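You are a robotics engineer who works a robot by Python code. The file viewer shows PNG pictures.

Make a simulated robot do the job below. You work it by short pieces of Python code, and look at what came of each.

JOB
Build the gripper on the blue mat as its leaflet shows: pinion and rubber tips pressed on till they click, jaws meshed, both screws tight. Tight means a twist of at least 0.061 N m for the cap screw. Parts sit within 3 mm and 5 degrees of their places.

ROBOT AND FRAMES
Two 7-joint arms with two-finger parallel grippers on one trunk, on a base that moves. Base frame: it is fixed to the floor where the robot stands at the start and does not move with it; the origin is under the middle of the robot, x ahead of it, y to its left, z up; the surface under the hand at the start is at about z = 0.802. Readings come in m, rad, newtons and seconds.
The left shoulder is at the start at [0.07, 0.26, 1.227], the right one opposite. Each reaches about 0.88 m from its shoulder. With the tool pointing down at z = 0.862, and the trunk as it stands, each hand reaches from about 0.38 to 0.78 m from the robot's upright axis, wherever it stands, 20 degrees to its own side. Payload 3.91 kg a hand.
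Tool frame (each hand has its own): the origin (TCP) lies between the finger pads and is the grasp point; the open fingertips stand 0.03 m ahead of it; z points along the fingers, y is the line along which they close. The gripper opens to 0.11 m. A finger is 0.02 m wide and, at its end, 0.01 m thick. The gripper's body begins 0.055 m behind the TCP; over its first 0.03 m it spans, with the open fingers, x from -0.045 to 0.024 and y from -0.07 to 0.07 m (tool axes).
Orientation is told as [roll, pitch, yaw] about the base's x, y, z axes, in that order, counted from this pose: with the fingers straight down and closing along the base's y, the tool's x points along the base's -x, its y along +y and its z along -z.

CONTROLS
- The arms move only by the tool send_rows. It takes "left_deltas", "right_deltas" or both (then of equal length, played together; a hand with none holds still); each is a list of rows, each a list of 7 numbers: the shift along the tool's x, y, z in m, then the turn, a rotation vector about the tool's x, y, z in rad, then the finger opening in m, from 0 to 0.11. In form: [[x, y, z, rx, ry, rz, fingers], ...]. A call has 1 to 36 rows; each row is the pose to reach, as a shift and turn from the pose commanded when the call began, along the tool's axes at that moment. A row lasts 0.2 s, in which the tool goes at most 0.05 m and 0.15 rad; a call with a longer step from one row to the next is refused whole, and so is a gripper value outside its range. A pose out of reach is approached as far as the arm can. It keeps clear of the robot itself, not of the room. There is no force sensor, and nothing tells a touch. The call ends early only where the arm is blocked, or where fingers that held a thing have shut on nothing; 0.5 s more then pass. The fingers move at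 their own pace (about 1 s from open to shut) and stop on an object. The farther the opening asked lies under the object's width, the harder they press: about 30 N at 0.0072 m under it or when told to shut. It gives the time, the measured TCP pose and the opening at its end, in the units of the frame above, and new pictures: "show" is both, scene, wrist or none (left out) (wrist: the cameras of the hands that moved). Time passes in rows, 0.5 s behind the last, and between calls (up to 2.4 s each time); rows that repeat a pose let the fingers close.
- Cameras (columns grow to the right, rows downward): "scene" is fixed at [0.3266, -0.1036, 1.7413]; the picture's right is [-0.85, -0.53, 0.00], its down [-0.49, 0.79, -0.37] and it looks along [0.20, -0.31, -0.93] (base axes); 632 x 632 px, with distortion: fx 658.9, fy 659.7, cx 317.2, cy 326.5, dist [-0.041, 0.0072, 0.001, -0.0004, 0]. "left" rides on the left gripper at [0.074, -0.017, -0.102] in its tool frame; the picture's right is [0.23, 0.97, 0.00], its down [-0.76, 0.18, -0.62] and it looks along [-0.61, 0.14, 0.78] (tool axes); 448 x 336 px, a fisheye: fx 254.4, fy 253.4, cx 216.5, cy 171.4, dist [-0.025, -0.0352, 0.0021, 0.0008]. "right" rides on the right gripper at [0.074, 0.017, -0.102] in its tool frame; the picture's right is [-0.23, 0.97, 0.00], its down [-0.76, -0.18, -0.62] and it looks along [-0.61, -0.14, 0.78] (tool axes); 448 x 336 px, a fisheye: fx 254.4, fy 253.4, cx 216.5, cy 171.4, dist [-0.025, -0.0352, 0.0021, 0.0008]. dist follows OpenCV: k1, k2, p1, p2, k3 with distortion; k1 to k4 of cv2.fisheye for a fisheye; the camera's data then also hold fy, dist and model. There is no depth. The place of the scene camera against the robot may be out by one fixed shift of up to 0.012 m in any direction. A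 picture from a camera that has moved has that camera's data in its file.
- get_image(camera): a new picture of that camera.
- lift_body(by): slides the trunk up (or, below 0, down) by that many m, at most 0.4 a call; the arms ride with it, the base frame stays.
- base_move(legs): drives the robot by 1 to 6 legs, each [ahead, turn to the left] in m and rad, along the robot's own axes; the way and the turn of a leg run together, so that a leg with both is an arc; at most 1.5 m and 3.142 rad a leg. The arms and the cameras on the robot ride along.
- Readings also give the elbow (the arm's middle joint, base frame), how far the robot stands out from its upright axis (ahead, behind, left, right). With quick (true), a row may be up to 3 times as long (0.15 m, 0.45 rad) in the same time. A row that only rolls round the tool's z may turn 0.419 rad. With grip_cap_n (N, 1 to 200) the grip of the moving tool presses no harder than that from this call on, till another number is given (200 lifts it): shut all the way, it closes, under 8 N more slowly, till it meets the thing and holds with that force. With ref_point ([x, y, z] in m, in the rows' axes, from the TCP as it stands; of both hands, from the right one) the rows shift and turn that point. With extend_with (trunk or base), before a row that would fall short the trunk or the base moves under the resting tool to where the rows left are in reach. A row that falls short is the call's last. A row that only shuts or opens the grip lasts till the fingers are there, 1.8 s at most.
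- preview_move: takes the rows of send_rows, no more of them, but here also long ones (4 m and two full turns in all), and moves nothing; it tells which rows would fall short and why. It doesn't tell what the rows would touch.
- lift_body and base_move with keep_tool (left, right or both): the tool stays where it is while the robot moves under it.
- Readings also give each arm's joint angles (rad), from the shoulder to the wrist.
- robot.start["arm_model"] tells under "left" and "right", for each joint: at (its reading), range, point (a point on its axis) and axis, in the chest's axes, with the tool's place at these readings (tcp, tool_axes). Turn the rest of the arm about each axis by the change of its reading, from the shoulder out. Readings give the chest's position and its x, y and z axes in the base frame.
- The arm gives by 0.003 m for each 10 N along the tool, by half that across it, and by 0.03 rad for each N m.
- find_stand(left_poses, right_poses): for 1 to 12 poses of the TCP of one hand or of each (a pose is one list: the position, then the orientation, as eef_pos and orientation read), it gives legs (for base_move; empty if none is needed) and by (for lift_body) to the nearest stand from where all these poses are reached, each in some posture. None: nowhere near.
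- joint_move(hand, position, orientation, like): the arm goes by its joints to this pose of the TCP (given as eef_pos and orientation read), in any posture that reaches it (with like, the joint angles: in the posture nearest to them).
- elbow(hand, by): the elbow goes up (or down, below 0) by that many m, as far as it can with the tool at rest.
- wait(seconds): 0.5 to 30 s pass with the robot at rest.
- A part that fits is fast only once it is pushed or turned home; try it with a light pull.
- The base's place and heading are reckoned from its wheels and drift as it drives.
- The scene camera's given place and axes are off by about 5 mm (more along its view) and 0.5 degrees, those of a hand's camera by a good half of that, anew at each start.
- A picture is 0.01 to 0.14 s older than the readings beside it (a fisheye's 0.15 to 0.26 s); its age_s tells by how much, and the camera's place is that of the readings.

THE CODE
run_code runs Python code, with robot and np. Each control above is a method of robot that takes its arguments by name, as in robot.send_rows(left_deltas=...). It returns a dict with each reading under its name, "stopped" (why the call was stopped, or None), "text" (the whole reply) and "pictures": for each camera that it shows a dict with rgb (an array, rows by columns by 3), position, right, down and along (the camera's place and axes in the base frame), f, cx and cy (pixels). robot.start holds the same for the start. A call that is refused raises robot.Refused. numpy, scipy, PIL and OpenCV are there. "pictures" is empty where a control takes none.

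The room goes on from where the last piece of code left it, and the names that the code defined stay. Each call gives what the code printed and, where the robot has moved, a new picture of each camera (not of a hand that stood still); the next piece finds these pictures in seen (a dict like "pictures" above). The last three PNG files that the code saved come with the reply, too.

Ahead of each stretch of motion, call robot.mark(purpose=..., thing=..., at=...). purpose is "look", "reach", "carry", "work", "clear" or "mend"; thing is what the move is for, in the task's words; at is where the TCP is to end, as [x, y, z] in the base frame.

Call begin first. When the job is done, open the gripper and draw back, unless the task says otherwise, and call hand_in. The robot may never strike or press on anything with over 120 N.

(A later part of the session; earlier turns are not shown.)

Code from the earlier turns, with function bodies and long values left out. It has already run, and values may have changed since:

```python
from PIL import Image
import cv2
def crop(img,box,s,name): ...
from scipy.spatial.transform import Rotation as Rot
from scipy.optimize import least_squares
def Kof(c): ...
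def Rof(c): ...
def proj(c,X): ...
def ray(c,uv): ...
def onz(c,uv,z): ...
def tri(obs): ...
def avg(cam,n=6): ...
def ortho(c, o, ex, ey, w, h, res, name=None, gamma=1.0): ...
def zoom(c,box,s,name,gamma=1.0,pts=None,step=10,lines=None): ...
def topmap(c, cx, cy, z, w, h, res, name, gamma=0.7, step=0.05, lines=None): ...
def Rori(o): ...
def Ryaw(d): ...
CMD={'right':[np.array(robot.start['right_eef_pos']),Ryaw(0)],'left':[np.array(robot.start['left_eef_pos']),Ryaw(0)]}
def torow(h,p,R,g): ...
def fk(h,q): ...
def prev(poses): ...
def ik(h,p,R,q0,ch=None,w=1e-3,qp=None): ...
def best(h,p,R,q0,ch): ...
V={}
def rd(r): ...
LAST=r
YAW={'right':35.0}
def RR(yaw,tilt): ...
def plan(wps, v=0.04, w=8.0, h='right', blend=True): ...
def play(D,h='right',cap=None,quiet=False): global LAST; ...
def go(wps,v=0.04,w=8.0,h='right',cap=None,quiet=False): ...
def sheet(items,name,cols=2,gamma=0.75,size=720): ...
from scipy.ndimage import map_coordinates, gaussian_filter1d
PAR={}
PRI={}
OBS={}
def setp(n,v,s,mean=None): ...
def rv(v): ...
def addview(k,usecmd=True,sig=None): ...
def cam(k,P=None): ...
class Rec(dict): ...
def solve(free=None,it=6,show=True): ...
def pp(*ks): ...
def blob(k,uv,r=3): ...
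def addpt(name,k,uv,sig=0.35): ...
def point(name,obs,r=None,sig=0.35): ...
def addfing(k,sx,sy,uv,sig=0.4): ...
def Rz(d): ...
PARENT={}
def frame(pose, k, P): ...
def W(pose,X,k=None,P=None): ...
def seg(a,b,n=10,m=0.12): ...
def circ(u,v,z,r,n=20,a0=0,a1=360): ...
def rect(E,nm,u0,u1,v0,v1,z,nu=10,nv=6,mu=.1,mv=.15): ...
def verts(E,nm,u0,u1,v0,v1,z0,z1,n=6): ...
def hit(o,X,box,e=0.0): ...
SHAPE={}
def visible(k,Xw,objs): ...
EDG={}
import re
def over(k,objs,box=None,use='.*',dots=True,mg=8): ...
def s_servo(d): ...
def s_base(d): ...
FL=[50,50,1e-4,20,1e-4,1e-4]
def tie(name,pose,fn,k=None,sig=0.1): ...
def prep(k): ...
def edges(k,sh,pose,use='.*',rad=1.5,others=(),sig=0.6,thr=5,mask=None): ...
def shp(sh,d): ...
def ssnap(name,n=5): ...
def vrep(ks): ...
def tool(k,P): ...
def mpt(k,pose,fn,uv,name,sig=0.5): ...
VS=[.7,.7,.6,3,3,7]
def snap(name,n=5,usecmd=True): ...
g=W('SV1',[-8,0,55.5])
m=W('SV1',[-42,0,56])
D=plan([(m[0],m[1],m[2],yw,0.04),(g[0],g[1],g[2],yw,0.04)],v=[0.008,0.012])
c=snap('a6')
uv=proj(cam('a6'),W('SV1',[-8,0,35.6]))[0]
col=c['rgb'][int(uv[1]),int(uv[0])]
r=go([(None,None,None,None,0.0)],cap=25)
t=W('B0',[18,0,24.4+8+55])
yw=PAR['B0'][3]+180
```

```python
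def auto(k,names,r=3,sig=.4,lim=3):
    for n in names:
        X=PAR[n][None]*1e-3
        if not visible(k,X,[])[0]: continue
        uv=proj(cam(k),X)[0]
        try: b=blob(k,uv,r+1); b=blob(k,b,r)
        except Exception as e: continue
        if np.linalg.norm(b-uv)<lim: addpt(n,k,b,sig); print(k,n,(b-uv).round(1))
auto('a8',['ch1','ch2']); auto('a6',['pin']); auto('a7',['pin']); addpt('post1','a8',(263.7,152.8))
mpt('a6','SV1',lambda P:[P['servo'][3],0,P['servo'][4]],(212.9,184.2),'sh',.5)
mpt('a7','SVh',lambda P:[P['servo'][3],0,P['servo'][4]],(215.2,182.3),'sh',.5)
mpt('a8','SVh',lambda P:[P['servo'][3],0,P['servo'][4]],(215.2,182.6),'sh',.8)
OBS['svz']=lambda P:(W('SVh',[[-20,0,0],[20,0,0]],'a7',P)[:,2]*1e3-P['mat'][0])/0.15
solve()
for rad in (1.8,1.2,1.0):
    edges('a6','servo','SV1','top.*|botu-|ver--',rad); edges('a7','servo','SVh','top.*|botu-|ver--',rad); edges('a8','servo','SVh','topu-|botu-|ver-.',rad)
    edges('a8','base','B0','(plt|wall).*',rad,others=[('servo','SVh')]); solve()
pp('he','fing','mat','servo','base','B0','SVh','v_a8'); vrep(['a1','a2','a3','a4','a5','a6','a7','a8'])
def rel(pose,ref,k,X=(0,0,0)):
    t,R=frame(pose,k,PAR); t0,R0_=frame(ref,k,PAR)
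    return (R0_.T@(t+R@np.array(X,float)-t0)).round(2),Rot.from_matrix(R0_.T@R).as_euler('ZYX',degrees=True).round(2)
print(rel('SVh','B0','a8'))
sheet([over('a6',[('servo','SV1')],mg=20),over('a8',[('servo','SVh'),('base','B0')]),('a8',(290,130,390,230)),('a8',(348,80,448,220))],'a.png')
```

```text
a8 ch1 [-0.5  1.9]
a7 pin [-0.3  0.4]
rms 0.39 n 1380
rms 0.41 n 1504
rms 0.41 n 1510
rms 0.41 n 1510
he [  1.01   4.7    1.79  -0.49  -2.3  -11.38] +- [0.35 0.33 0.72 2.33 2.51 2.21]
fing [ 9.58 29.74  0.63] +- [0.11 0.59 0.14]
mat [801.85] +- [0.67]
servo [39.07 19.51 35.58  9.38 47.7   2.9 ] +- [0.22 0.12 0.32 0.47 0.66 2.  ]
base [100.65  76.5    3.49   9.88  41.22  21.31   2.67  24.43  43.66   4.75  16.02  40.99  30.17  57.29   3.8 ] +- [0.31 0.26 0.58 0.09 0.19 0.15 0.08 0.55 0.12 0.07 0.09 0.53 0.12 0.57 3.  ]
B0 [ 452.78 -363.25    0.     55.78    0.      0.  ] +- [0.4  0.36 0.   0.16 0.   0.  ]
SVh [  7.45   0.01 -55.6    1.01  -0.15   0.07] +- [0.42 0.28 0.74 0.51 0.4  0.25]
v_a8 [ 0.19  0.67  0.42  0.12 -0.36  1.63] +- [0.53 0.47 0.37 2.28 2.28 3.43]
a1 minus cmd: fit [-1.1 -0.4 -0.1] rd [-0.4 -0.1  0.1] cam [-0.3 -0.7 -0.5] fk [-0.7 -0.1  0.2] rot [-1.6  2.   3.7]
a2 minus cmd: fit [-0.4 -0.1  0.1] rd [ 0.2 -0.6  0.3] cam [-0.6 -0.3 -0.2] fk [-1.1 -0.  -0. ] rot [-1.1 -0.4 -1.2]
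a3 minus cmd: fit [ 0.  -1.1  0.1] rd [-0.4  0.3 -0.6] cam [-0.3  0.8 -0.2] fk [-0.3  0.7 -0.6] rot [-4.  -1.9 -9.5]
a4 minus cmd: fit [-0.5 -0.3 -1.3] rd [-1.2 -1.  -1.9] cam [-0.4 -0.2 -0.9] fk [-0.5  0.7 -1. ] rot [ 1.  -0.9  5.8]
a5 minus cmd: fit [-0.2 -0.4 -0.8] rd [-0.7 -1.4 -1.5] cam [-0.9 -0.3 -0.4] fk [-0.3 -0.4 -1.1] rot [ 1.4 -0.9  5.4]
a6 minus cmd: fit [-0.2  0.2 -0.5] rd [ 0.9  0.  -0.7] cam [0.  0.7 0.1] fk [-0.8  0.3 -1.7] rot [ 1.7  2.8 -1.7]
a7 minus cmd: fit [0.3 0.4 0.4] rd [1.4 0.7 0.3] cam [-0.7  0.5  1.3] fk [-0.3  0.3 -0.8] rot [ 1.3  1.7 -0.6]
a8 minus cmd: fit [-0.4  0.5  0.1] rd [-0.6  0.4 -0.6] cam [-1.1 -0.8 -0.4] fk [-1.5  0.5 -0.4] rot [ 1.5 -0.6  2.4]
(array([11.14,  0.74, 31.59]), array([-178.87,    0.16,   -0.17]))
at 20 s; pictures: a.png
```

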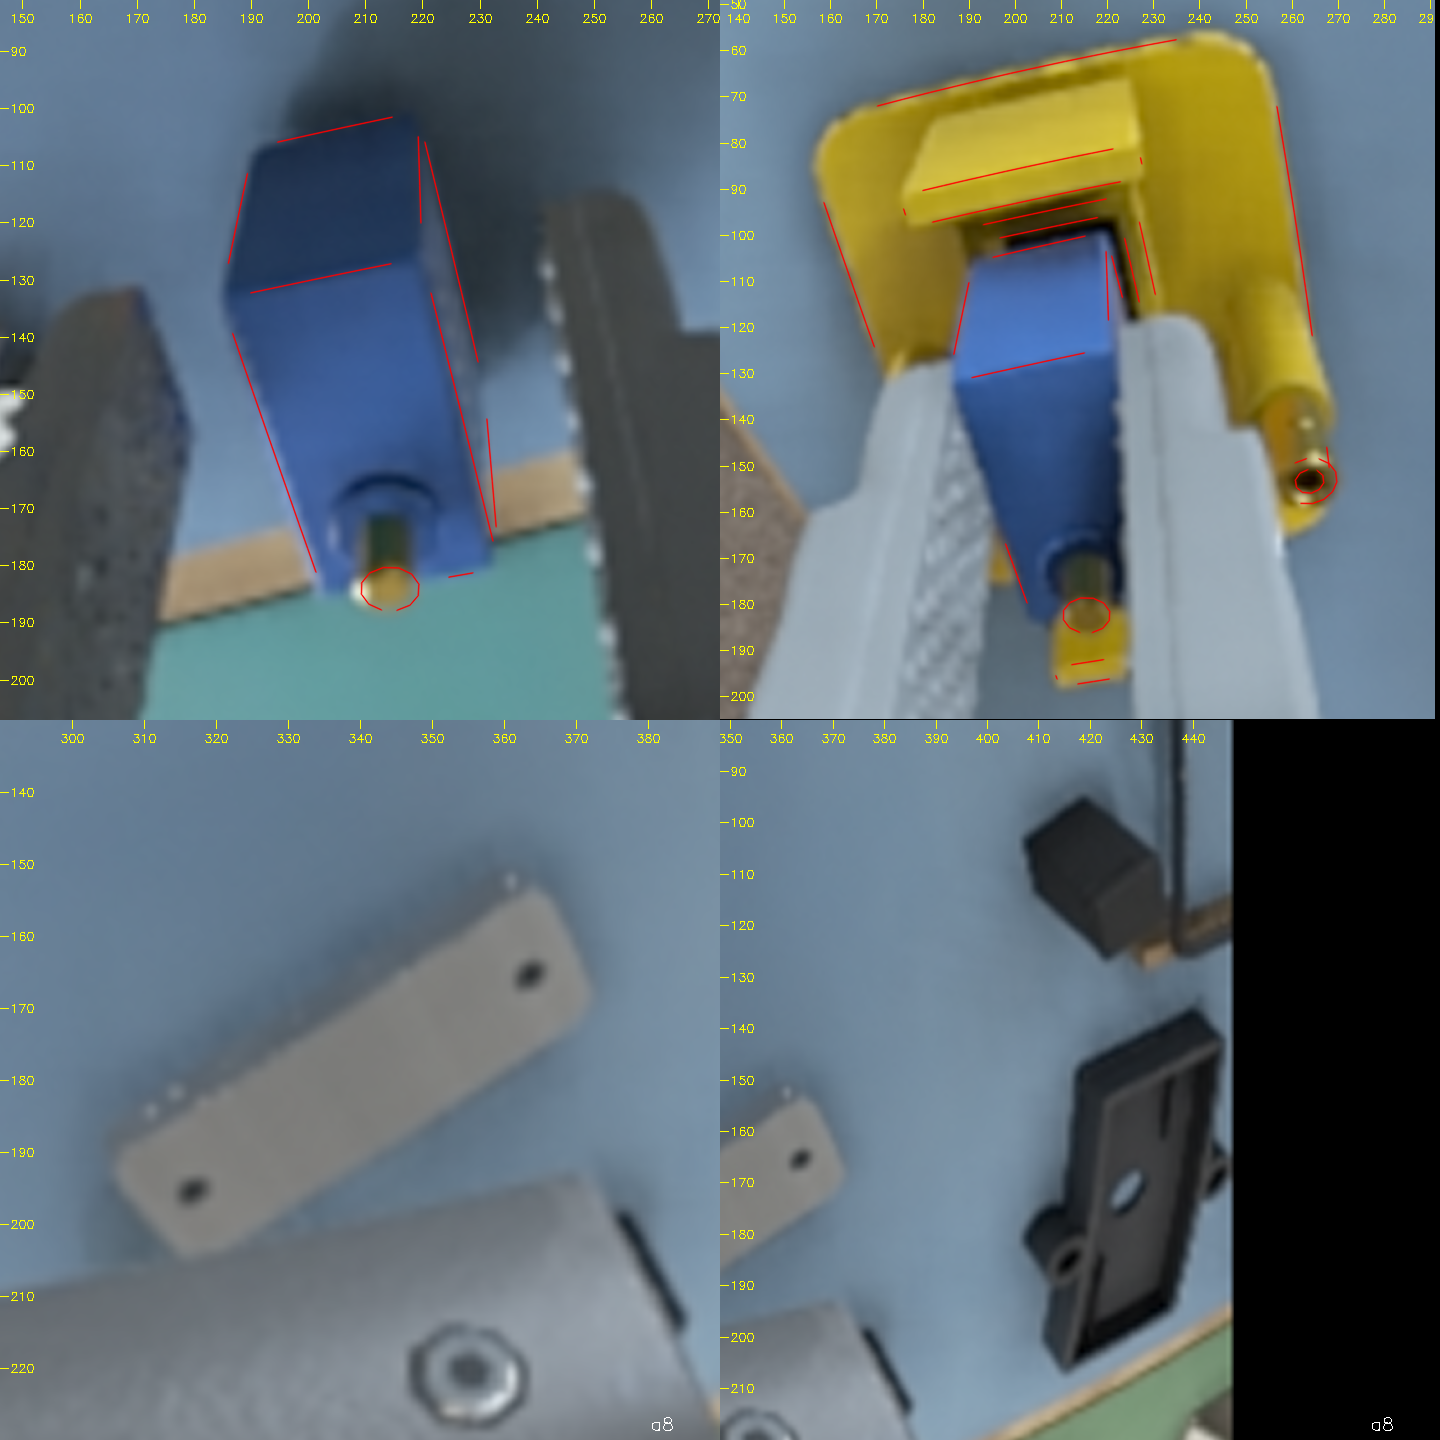

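```python
def nudge(ref,d,dyaw=0):
    t0,R0_=frame(ref,None,PAR); p=CMD['right'][0]+R0_@np.array(d,float)*1e-3
    return (p[0],p[1],p[2],YAW['right']+dyaw)
point('ch2',dict(a8=(316.7,195.3)),r=3); point('frh',dict(a8=(427.1,171.5)),sig=.8)
solve(); print(rel('SVh','B0','a8'))
x,a=rel('SVh','B0','a8'); du,dv=9.9-x[0],-x[1]
go([nudge('B0',[du,dv,-3.5],-0.7),nudge('B0',[du,dv,-10],-0.7)],v=[0.002,0.0025]); snap('a9')
def fitview(k,specs,free=(),rads=(2,1.3,1.0)):
    objs=[(s[0],s[1]) for s in specs]
    for rad in rads:
        for s in specs:
            if s[2]: edges(k,s[0],s[1],s[2],rad,others=[o for o in objs if o!=(s[0],s[1])],**(s[3] if len(s)>3 else {}))
        solve((['v_'+k] if 'v_'+k in PAR else [])+list(free),show=False)
fitview('a9',[('base','B0','(plt|wall).*'),('servo','SVh',None)])
print(rel('SVh','B0','a9')); vrep(['a9'])
sheet([over('a9',[('servo','SVh'),('base','B0')]),('a9',(170,80,240,150))],'a.png')
```

```text
rms 0.41 n 1514
(array([11.12,  0.73, 31.58]), array([-178.87,    0.18,   -0.2 ]))
t 21.5 cmd [  0.4629  -0.3495   0.879  235.0636   0.    ] err mm [-0.4  0.4 -0.5] rot err [ 0.004 -0.001  0.003] gap 0.0191 q [1.719, 0.894, -2.131, 2.086, -1.133, -0.131, -1.4] chest [0.0394, -0.0002, 1.2249]
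(array([ 9.93, -0.8 , 21.91]), array([-179.21,    0.24,   -0.1 ]))
a9 minus cmd: fit [0.2 0.1 0.4] rd [-0.4  0.4 -0.5] cam [-0.5 -2.  -0.1] fk [-0.5 -0.8 -0. ] rot [ 1.8 -2.4  8.6]
at 22 s; pictures: scene, right, a.png
```

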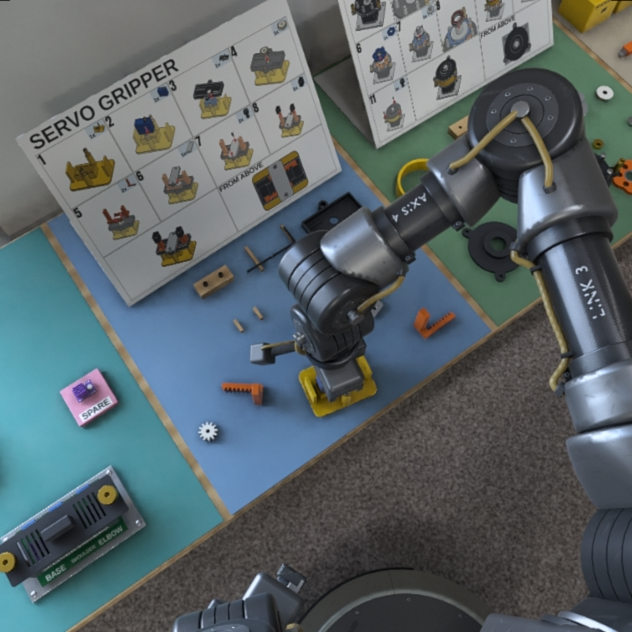

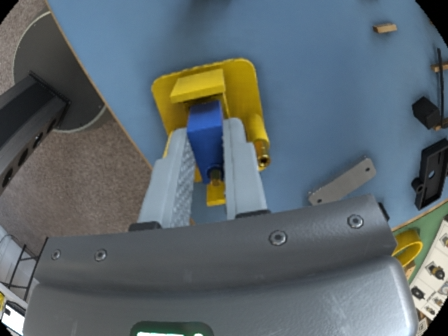

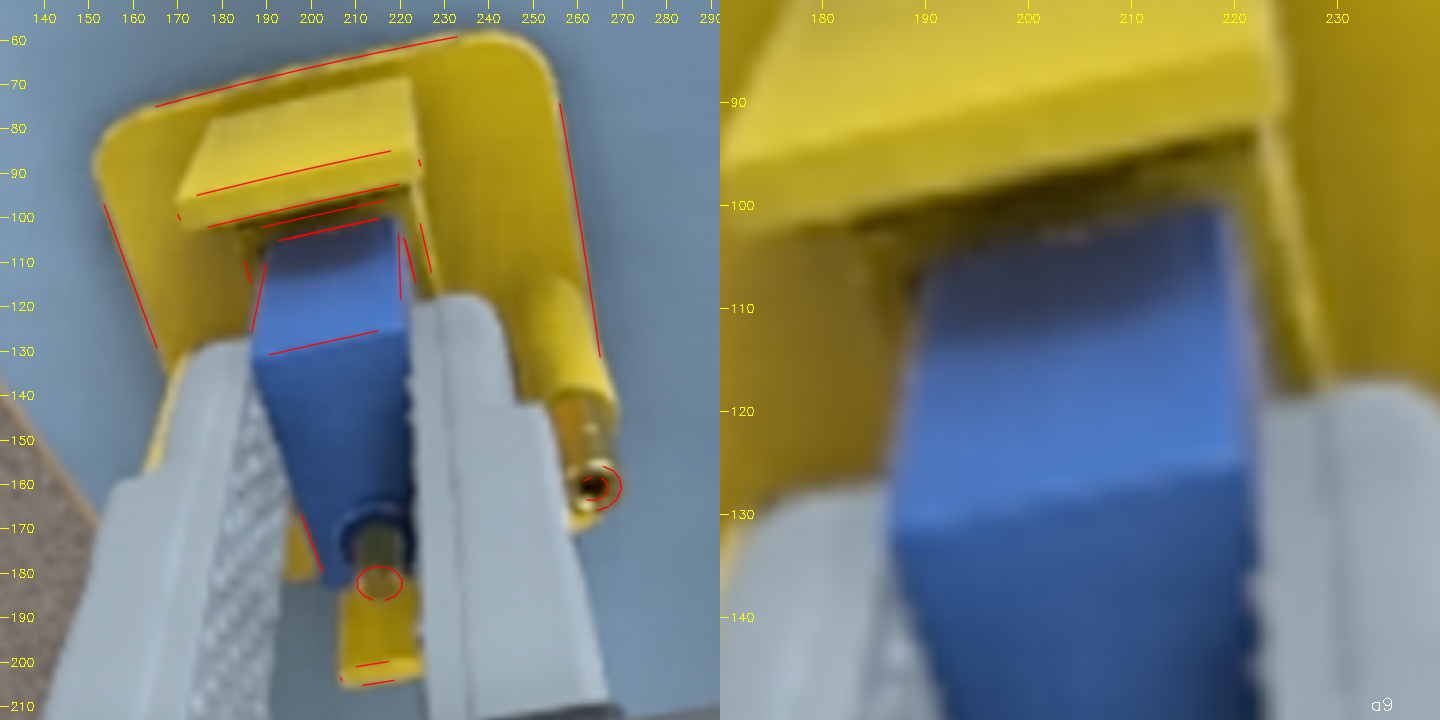

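```python
go([nudge('B0',[0,0.4,-15]),nudge('B0',[0,0.4,-18.3])],v=[0.005,0.002]); snap('a10')
fitview('a10',[('base','B0','(plt|wall).*'),('servo','SVh',None)])
print(rel('SVh','B0','a10')); vrep(['a10'])
sheet([over('a10',[('servo','SVh'),('base','B0')]),('a10',(170,80,240,150))],'a.png')
sheet([('S0',(293,180,373,260)),('a1',(0,95,75,170)),('start2',(125,155,195,225)),('a8',(380,130,460,210))],'b.png',gamma=.5)
```

```text
t 22.7 cmd [  0.4625  -0.3493   0.8607 235.0636   0.    ] err mm [ 0.6 -0.1  2.3] rot err [ 0.001 -0.004  0.006] gap 0.0191 q [1.677, 0.883, -2.135, 2.061, -1.108, -0.162, -1.414] chest [0.039, 0.0, 1.225]
(array([ 9.8 , -0.62,  5.3 ]), array([-179.16,    0.09,    0.04]))
a10 minus cmd: fit [0.3 0.  2.1] rd [ 0.6 -0.1  2.3] cam [ 1.  -1.2  3.2] fk [-0.   0.   2.4] rot [-1.7 -3.1  9.5]
at 23 s; pictures: scene, right, a.png, b.png
```

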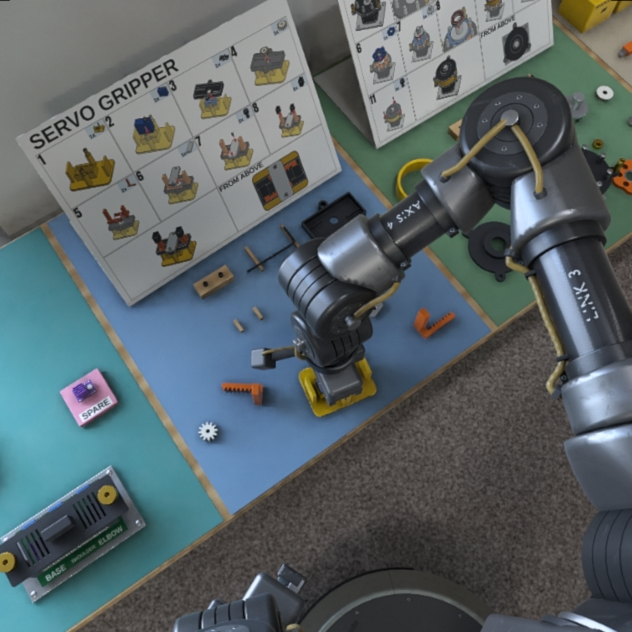

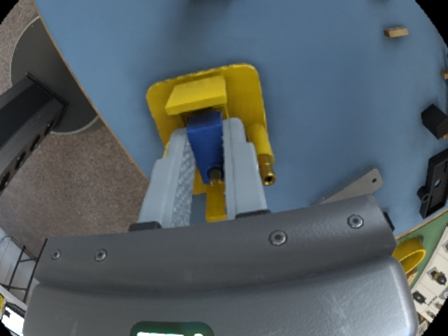

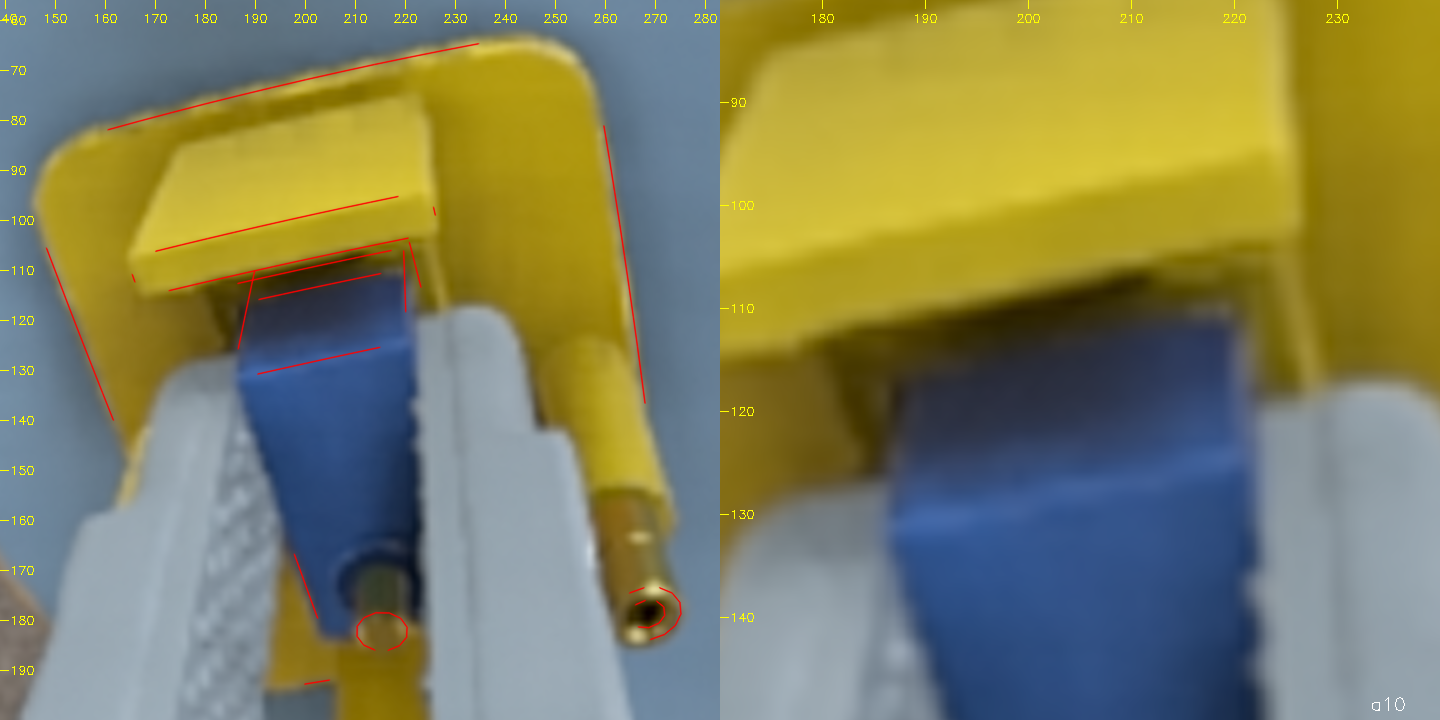

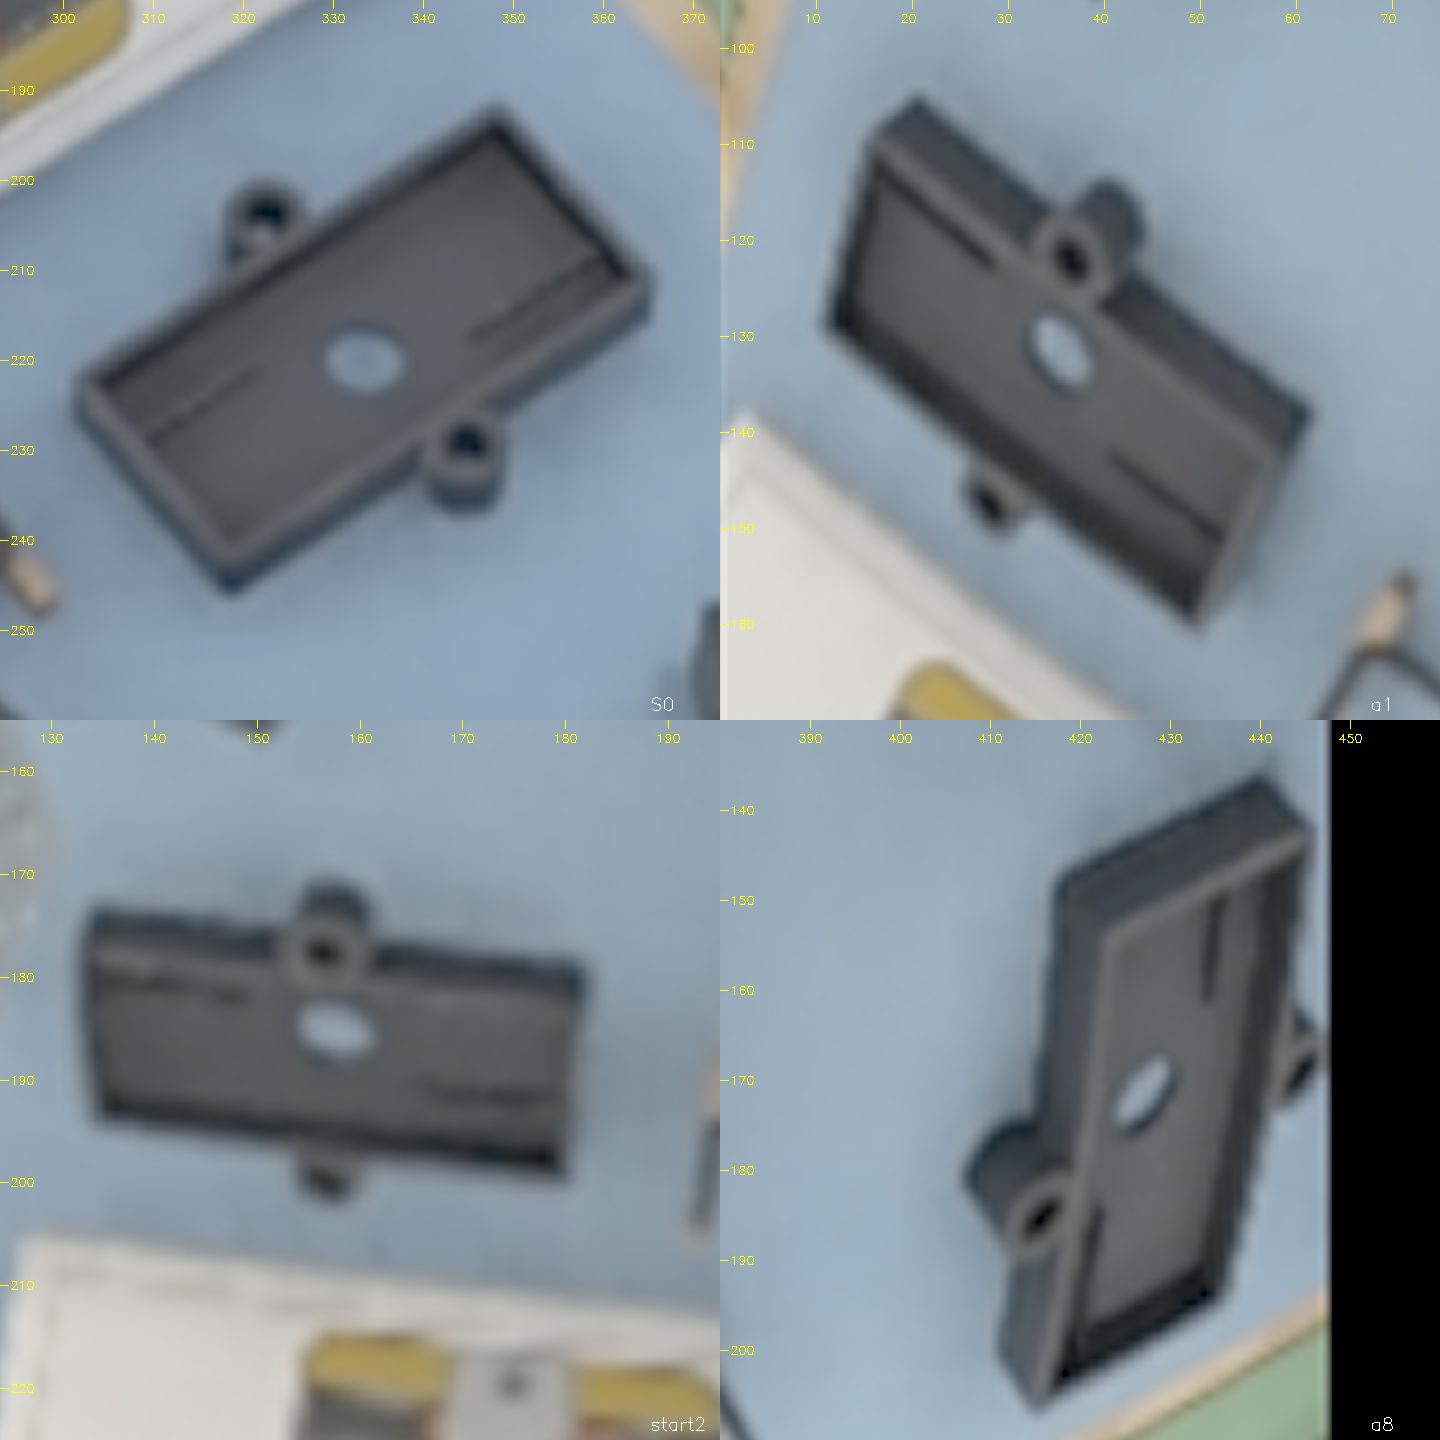

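```python
def s_frame(d):
    L,Wd,H,tu,tv,eh,er,ei,fl,hr=d; E={}
    rect(E,'top',-L/2,L/2,-Wd/2,Wd/2,H,24,10,.04,.08); rect(E,'bot',-L/2,L/2,-Wd/2,Wd/2,0,24,10,.04,.08); rect(E,'in',-L/2+tu,L/2-tu,-Wd/2+tv,Wd/2-tv,H,24,10,.04,.08)
    verts(E,'ver',-L/2,L/2,-Wd/2,Wd/2,0,H,3)
    B=[(-L/2,L/2,-Wd/2,Wd/2,0,fl-.3),(-L/2,L/2,-Wd/2,-Wd/2+tv,0,H),(-L/2,L/2,Wd/2-tv,Wd/2,0,H),(-L/2,-L/2+tu,-Wd/2,Wd/2,0,H),(L/2-tu,L/2,-Wd/2,Wd/2,0,H)]
    for s,n in ((1,'P'),(-1,'M')):
        E['ear'+n]=circ(0,s*30,eh,er,14,s*90-110,s*90+110); E['eh'+n]=circ(0,s*30,eh,ei,14); B.append((-7,7,s*29-6.5,s*29+6.5,-.5,eh-.5))
    E['hole']=circ(0,0,fl,hr,18)
    return E,B
SHAPE['frame']=s_frame
point('ear1',dict(S0=(322.5,203.7),a1=(28.3,147.6),a8=(444.6,168.8)),sig=.5); point('ear2',dict(S0=(344.8,229.3),a1=(36.6,121.8),a8=(415.6,185.2),start2=(156.5,177.3)),sig=.5)
solve(['ear1','ear2']); pp('ear1','ear2')
m=(PAR['ear1']+PAR['ear2'])/2; d=PAR['ear2']-PAR['ear1']; setp('F0',[m[0],m[1],0,np.degrees(np.arctan2(d[1],d[0]))-90,0,0],FL); pp('F0')
def loc(pose,o,k=None):
    X,e=tri([(cam(k_),uv) for k_,uv in o.items()]); t,R=frame(pose,k,PAR); return ((X*1e3-t)@R).round(1),np.abs(e).max()
print(loc('F0',dict(a1=(61.8,138),a8=(417.6,147.8),S0=(318.7,246.3))),loc('F0',dict(a1=(50,161),a8=(446,142),S0=(301,222))),loc('F0',dict(a1=(10.3,128.7),a8=(436,194.5),S0=(348,191.3))))
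setp('frame',[100,47,14,3,3,16,7,4.3,3,8],2)
sheet([over(k,[('frame','F0')]) for k in ('S0','a1','start2','a8')],'b.png',gamma=.5)
```

```text
rms 0.43 n 14
ear1 [ 631.66 -609.9   814.16] +- [0.76 1.13 1.09]
ear2 [ 575.12 -588.78  813.93] +- [0.59 0.89 0.95]
F0 [ 603.39 -599.34    0.     69.51    0.      0.  ] +- [0.]
(array([49.5, 23.9,  0. ]), np.float64(0.2)) (array([ 48.8, -23.7,  12.2]), np.float64(0.23)) (array([-49.5, -23.3,  11.5]), np.float64(0.41))
at 23 s; pictures: b.png
```

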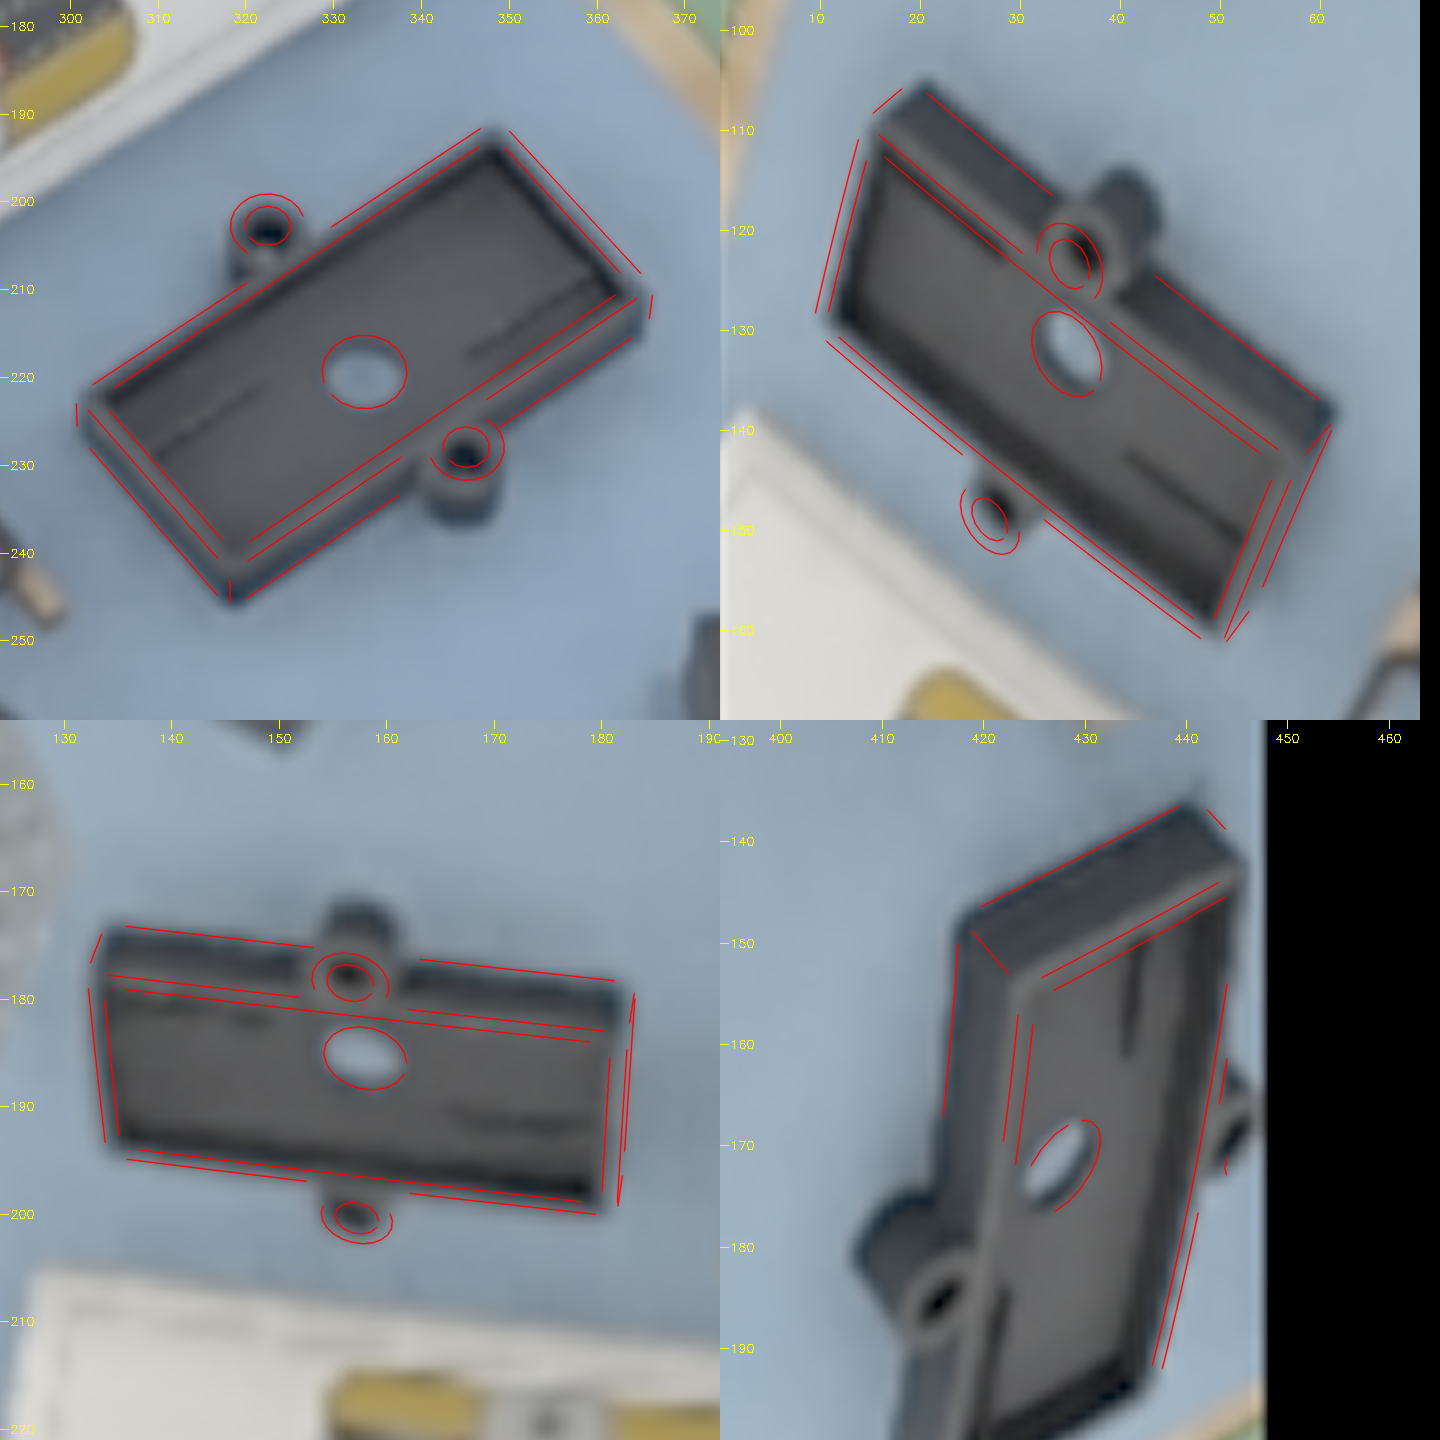

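```python
setp('frame',[98,47,12.3,3,3,12.5,7,4.3,3,8],2)
for rad in (1.5,1.0):
    for k in ('S0','a1','start','start2','a8'): edges(k,'frame','F0','top.*|bot.*',rad,sig=.8,thr=12)
    solve(['frame','F0'])
pp('frame','F0')
c=cam('S0'); uv=np.array([[16,137.5],[341.3,170],[130.5,306.5]])
def lf(a):
    o=np.array([a[0],a[1],a[2]]); e1=np.array([np.cos(a[3]),np.sin(a[3]),0]); n=np.array([-e1[1],e1[0],0]); e2=n*np.sin(a[4])+np.array([0,0,np.cos(a[4])]); return o,e1,e2
def f(a):
    o,e1,e2=lf(a); r=(proj(c,[o+e2*a[6],o+e1*a[5],o])-uv).ravel()
    q=proj(c,[o+e1*a[5],o+e1*a[5]+e2*a[6]]); d=q[1]-q[0]; d/=np.linalg.norm(d); w=np.array([286,0])-q[0]
    return np.r_[r,d[0]*w[1]-d[1]*w[0],(a[2]-0.804)*1000]
s=least_squares(f,[0.79,-0.29,0.804,-1.94,0.5,0.42,0.3]); print(s.x,np.degrees(s.x[3:5]),s.fun)
LF=lf(s.x); o,e1,e2=LF
im=ortho(c,o+e1*0.31+e2*0.047,e1,-e2,0.12,0.09,0.0001,'a.png',0.6)
im=ortho(cam('a1'),o+e1*0.31+e2*0.047,e1,-e2,0.12,0.09,0.0001,'b.png',0.7)
```

```text
rms 0.5 n 339
rms 0.4 n 318
frame [100.3   49.77  13.42   3.     3.    12.5    7.     4.3    3.     8.  ] +- [0.35 0.34 0.3  2.   2.   2.   2.   2.   2.   2.  ]
F0 [ 602.8  -598.5     0.     68.93    0.      0.  ] +- [0.19 0.22 0.   0.25 0.   0.  ]
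[ 0.7914 -0.2973  0.804  -1.932   0.5117  0.4197  0.3044] [-110.6964   29.317 ] [-0.0546  0.0369  0.0148  0.0303  0.05   -0.0724 -0.0034 -0.    ]
at 23 s; pictures: a.png, b.png
```

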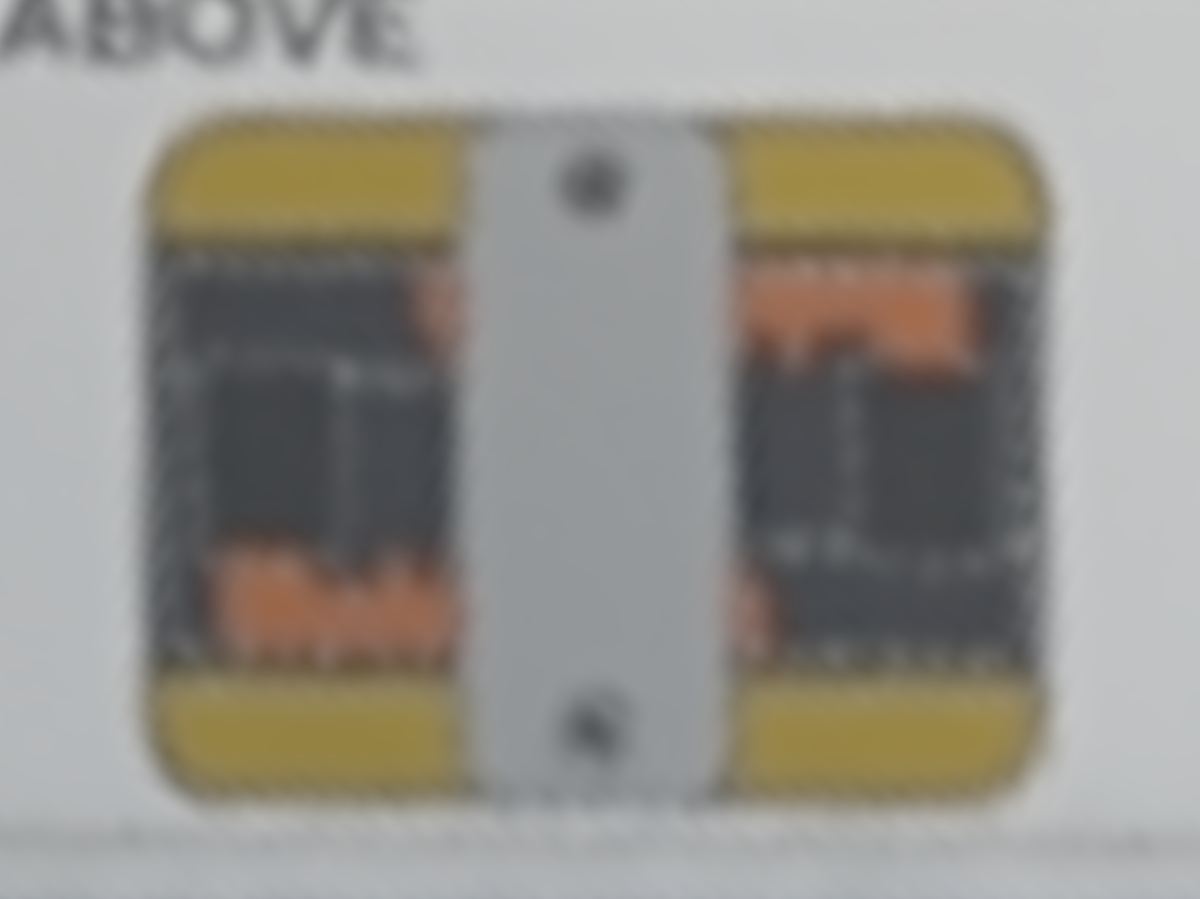

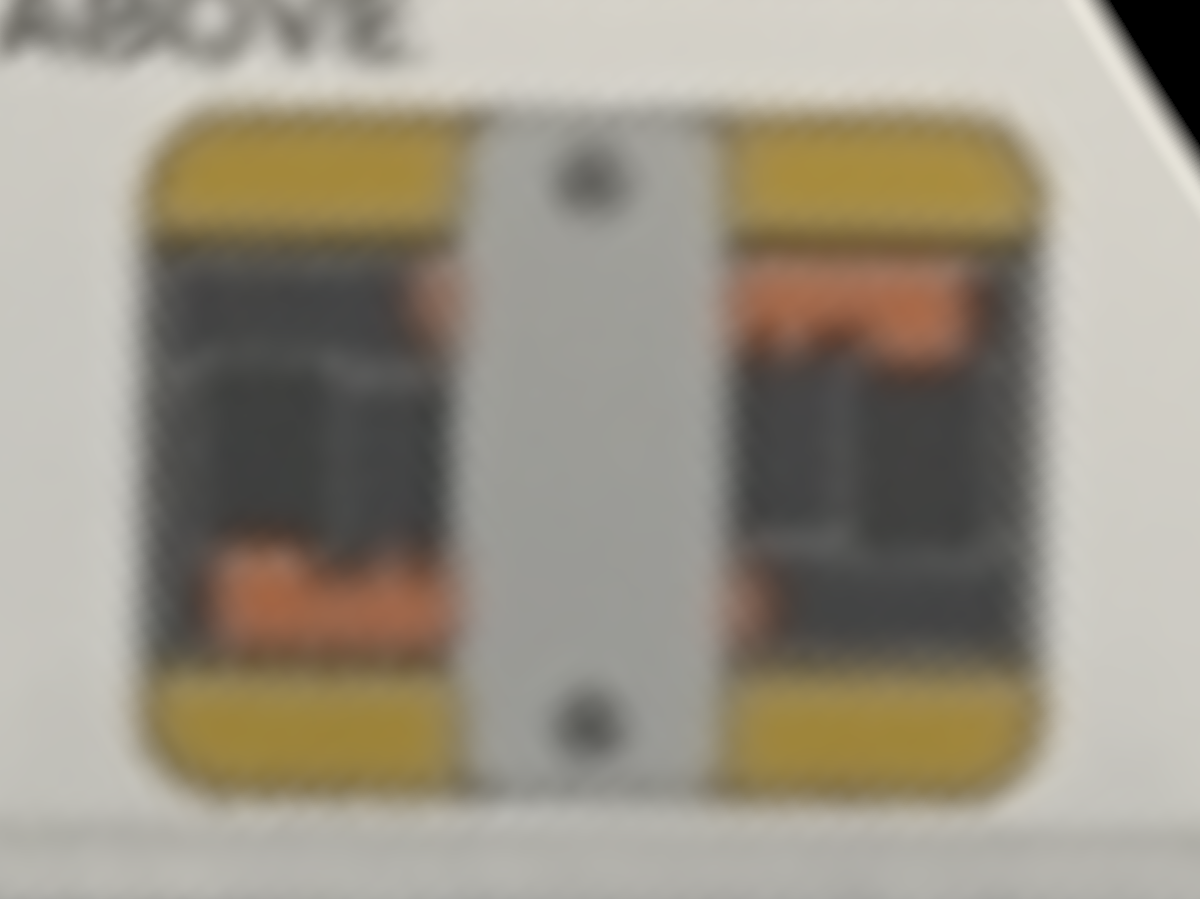

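```python
import inspect
GAM=1.4
def edges(k,sh,pose,use='.*',rad=1.5,others=(),sig=0.6,thr=5,mask=None):
    c=cam(k); E=SHAPE[sh](PAR[sh])[0]; sel={}; UV=[]; N=[]
    if 'spl' not in V[k]: prep(k)
    ts=np.arange(-rad-.5,rad+.51,0.1)
    for nm,X in E.items():
        if not re.fullmatch(use,nm): continue
        Xw=W(pose,X,k); uv=proj(c,Xw); ok=visible(k,Xw,[(sh,pose)]+list(others))
        if mask is not None: ok&=mask(nm,X,uv)
        T=np.gradient(uv,axis=0); n=np.stack([-T[:,1],T[:,0]],1); n/=np.linalg.norm(n,axis=1,keepdims=True)+1e-12
        Q=uv[:,None]+n[:,None]*ts[None,:,None]
        I=np.stack([map_coordinates(s,[Q[...,1],Q[...,0]],order=3,prefilter=False,mode='nearest') for s in V[k]['spl']],-1)
        m=np.maximum(I[...,0].mean(1,keepdims=True),5); I[...,0]=m/GAM*(np.maximum(I[...,0],0)/m)**GAM
        G=np.linalg.norm(I[:,10:]-I[:,:-10],axis=2); j=G.argmax(1); ok&=(j>0)&(j<G.shape[1]-1)&(G.max(1)>thr)
        if ok.any(): sel[nm]=np.where(ok)[0]; UV.append((uv+n*ts[5:-5][j][:,None])[ok]); N.append(n[ok])
    key=('e',k,sh,pose)
    if not sel: OBS.pop(key,None); EDG.pop(key,None); return 0
    UV=np.vstack(UV); N=np.vstack(N); EDG[key]=(UV,sel)
    def f(P):
        E=shp(sh,P[sh]); X=np.vstack([E[nm][i] for nm,i in sel.items()])
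        return ((proj(cam(k,P),W(pose,X,k,P))-UV)*N).sum(1)/sig
    f.c=1.2; OBS[key]=f
    return len(UV)
p=CMD['right'][0].copy()
robot.mark(purpose='clear',thing='servo',at=[p[0],p[1],0.905])
D=plan([(None,None,p[2]+0.002,None,0.03)]); D=np.vstack([D,D,D]); D2=plan([(None,None,0.905,None,0.03)],v=0.016); D2[:,4]=0.03
play(np.vstack([D,D2])); snap('b1')
g=W('F0',[-20,0,33]); yw=PAR['F0'][3]+180.3
robot.mark(purpose='reach',thing='black frame',at=g.tolist())
go([(p[0]+0.01,p[1]-0.02,0.915,237,0.045),(g[0]-0.005,g[1]+0.01,0.895,yw,0.066),(g[0],g[1],0.872,yw,0.066)],v=[0.025,0.042,0.02]); snap('b2'); ssnap('S2')
PARENT['SVb']='B0'; setp('SVb',[9.9,0,5.2,180,0,0],[1,1,.5,2,1e-4,1e-4])
sheet([over('b1',[('base','B0'),('servo','SVb')]),over('b2',[('frame','F0')]),over('S2',[('base','B0'),('servo','SVb')]),('b2',(260,0,448,188))],'a.png',gamma=.6)
```

```text
t 24.3 cmd [  0.4625  -0.3493   0.905  235.0636   0.03  ] err mm [-0.6  0.7 -0.3] rot err [-0.    -0.006  0.006] gap 0.0302 q [1.782, 0.899, -2.124, 2.126, -1.171, -0.093, -1.361] chest [0.0393, -0.0011, 1.226]
t 26.8 cmd [  0.5956  -0.6172   0.872  249.2343   0.066 ] err mm [-1.3 -0.   0.7] rot err [ 0.    -0.002  0.005] gap 0.0667 q [1.602, 0.833, -2.267, 0.81, -1.058, 0.459, -2.688] chest [0.0383, 0.0007, 1.2289]
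at 27 s; pictures: scene, right, a.png
```

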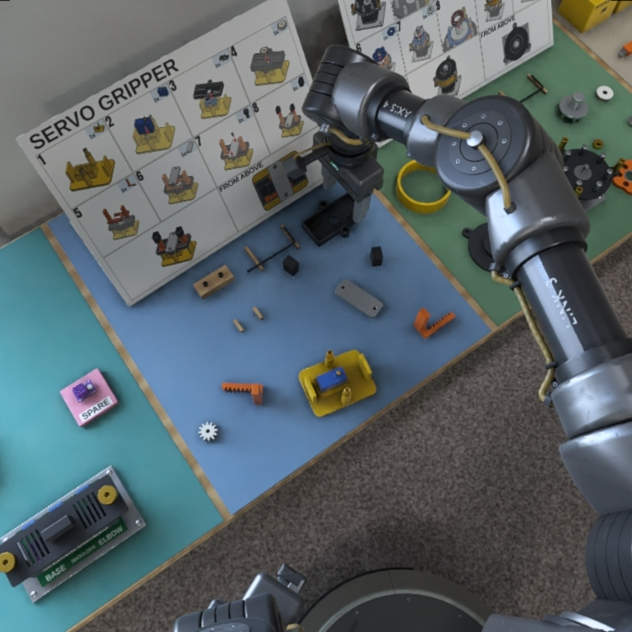

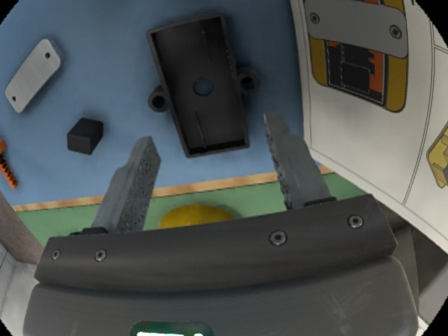

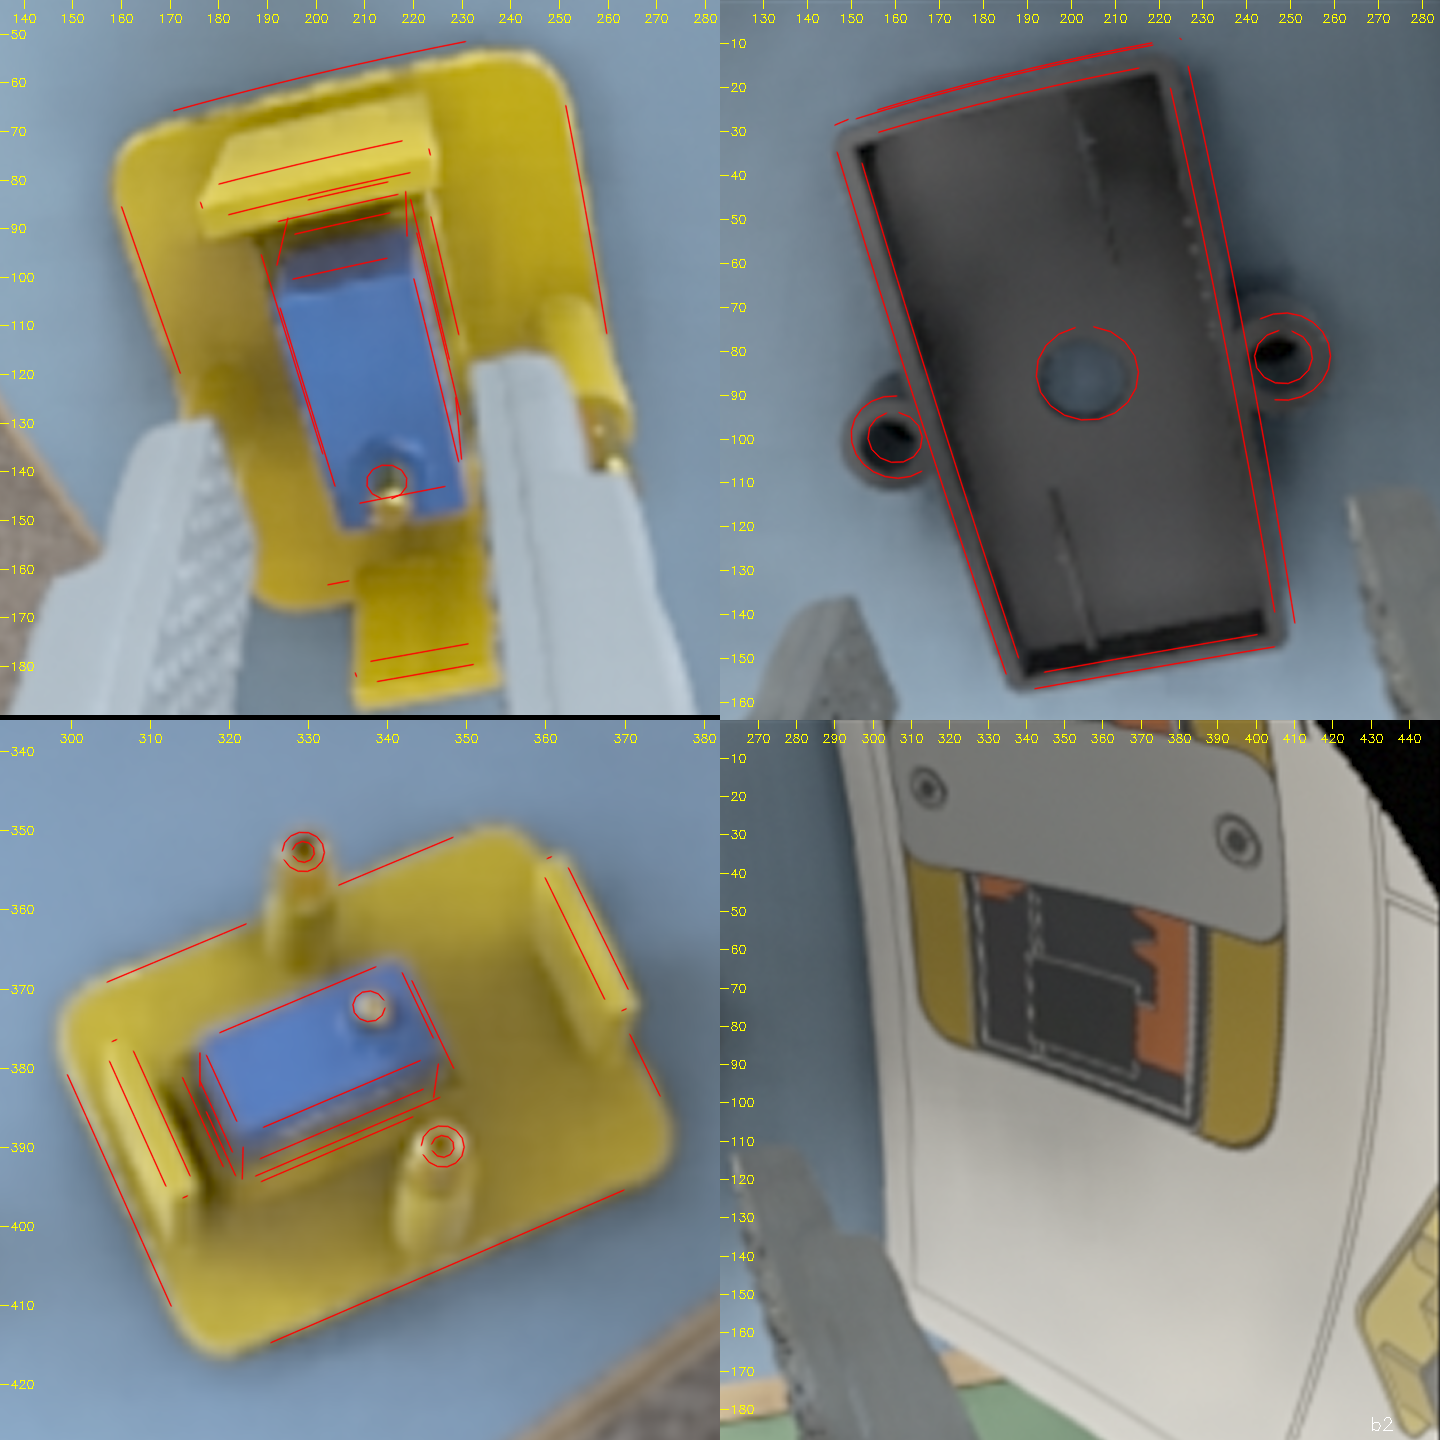

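```python
snap('b3'); print(V['b2']['age_s'],V['b3']['age_s'],V['b2']['position'],V['b3']['position'])
a=V['b2']['rgb'].mean(2)[0:110,140:300].astype(np.float32); b=V['b3']['rgb'].mean(2)[0:110,140:300].astype(np.float32)
print(cv2.phaseCorrelate(a,b,cv2.createHanningWindow(a.shape[::-1],cv2.CV_32F)))
Image.fromarray(np.clip(128+4*(V['b3']['rgb']-V['b2']['rgb']),0,255).astype(np.uint8)).resize((1344,1008)).save('b.png')
sheet([over('b3',[('frame','F0')]),('b3',(135,10,275,165))],'a.png',gamma=.5)
```

```text
0.188 0.188 [ 0.6371 -0.5549  0.9735] [ 0.6371 -0.5549  0.9735]
((-0.013161139805404787, -0.019256819659176472), 0.9489027186234792)
at 27 s; pictures: b.png, a.png
```

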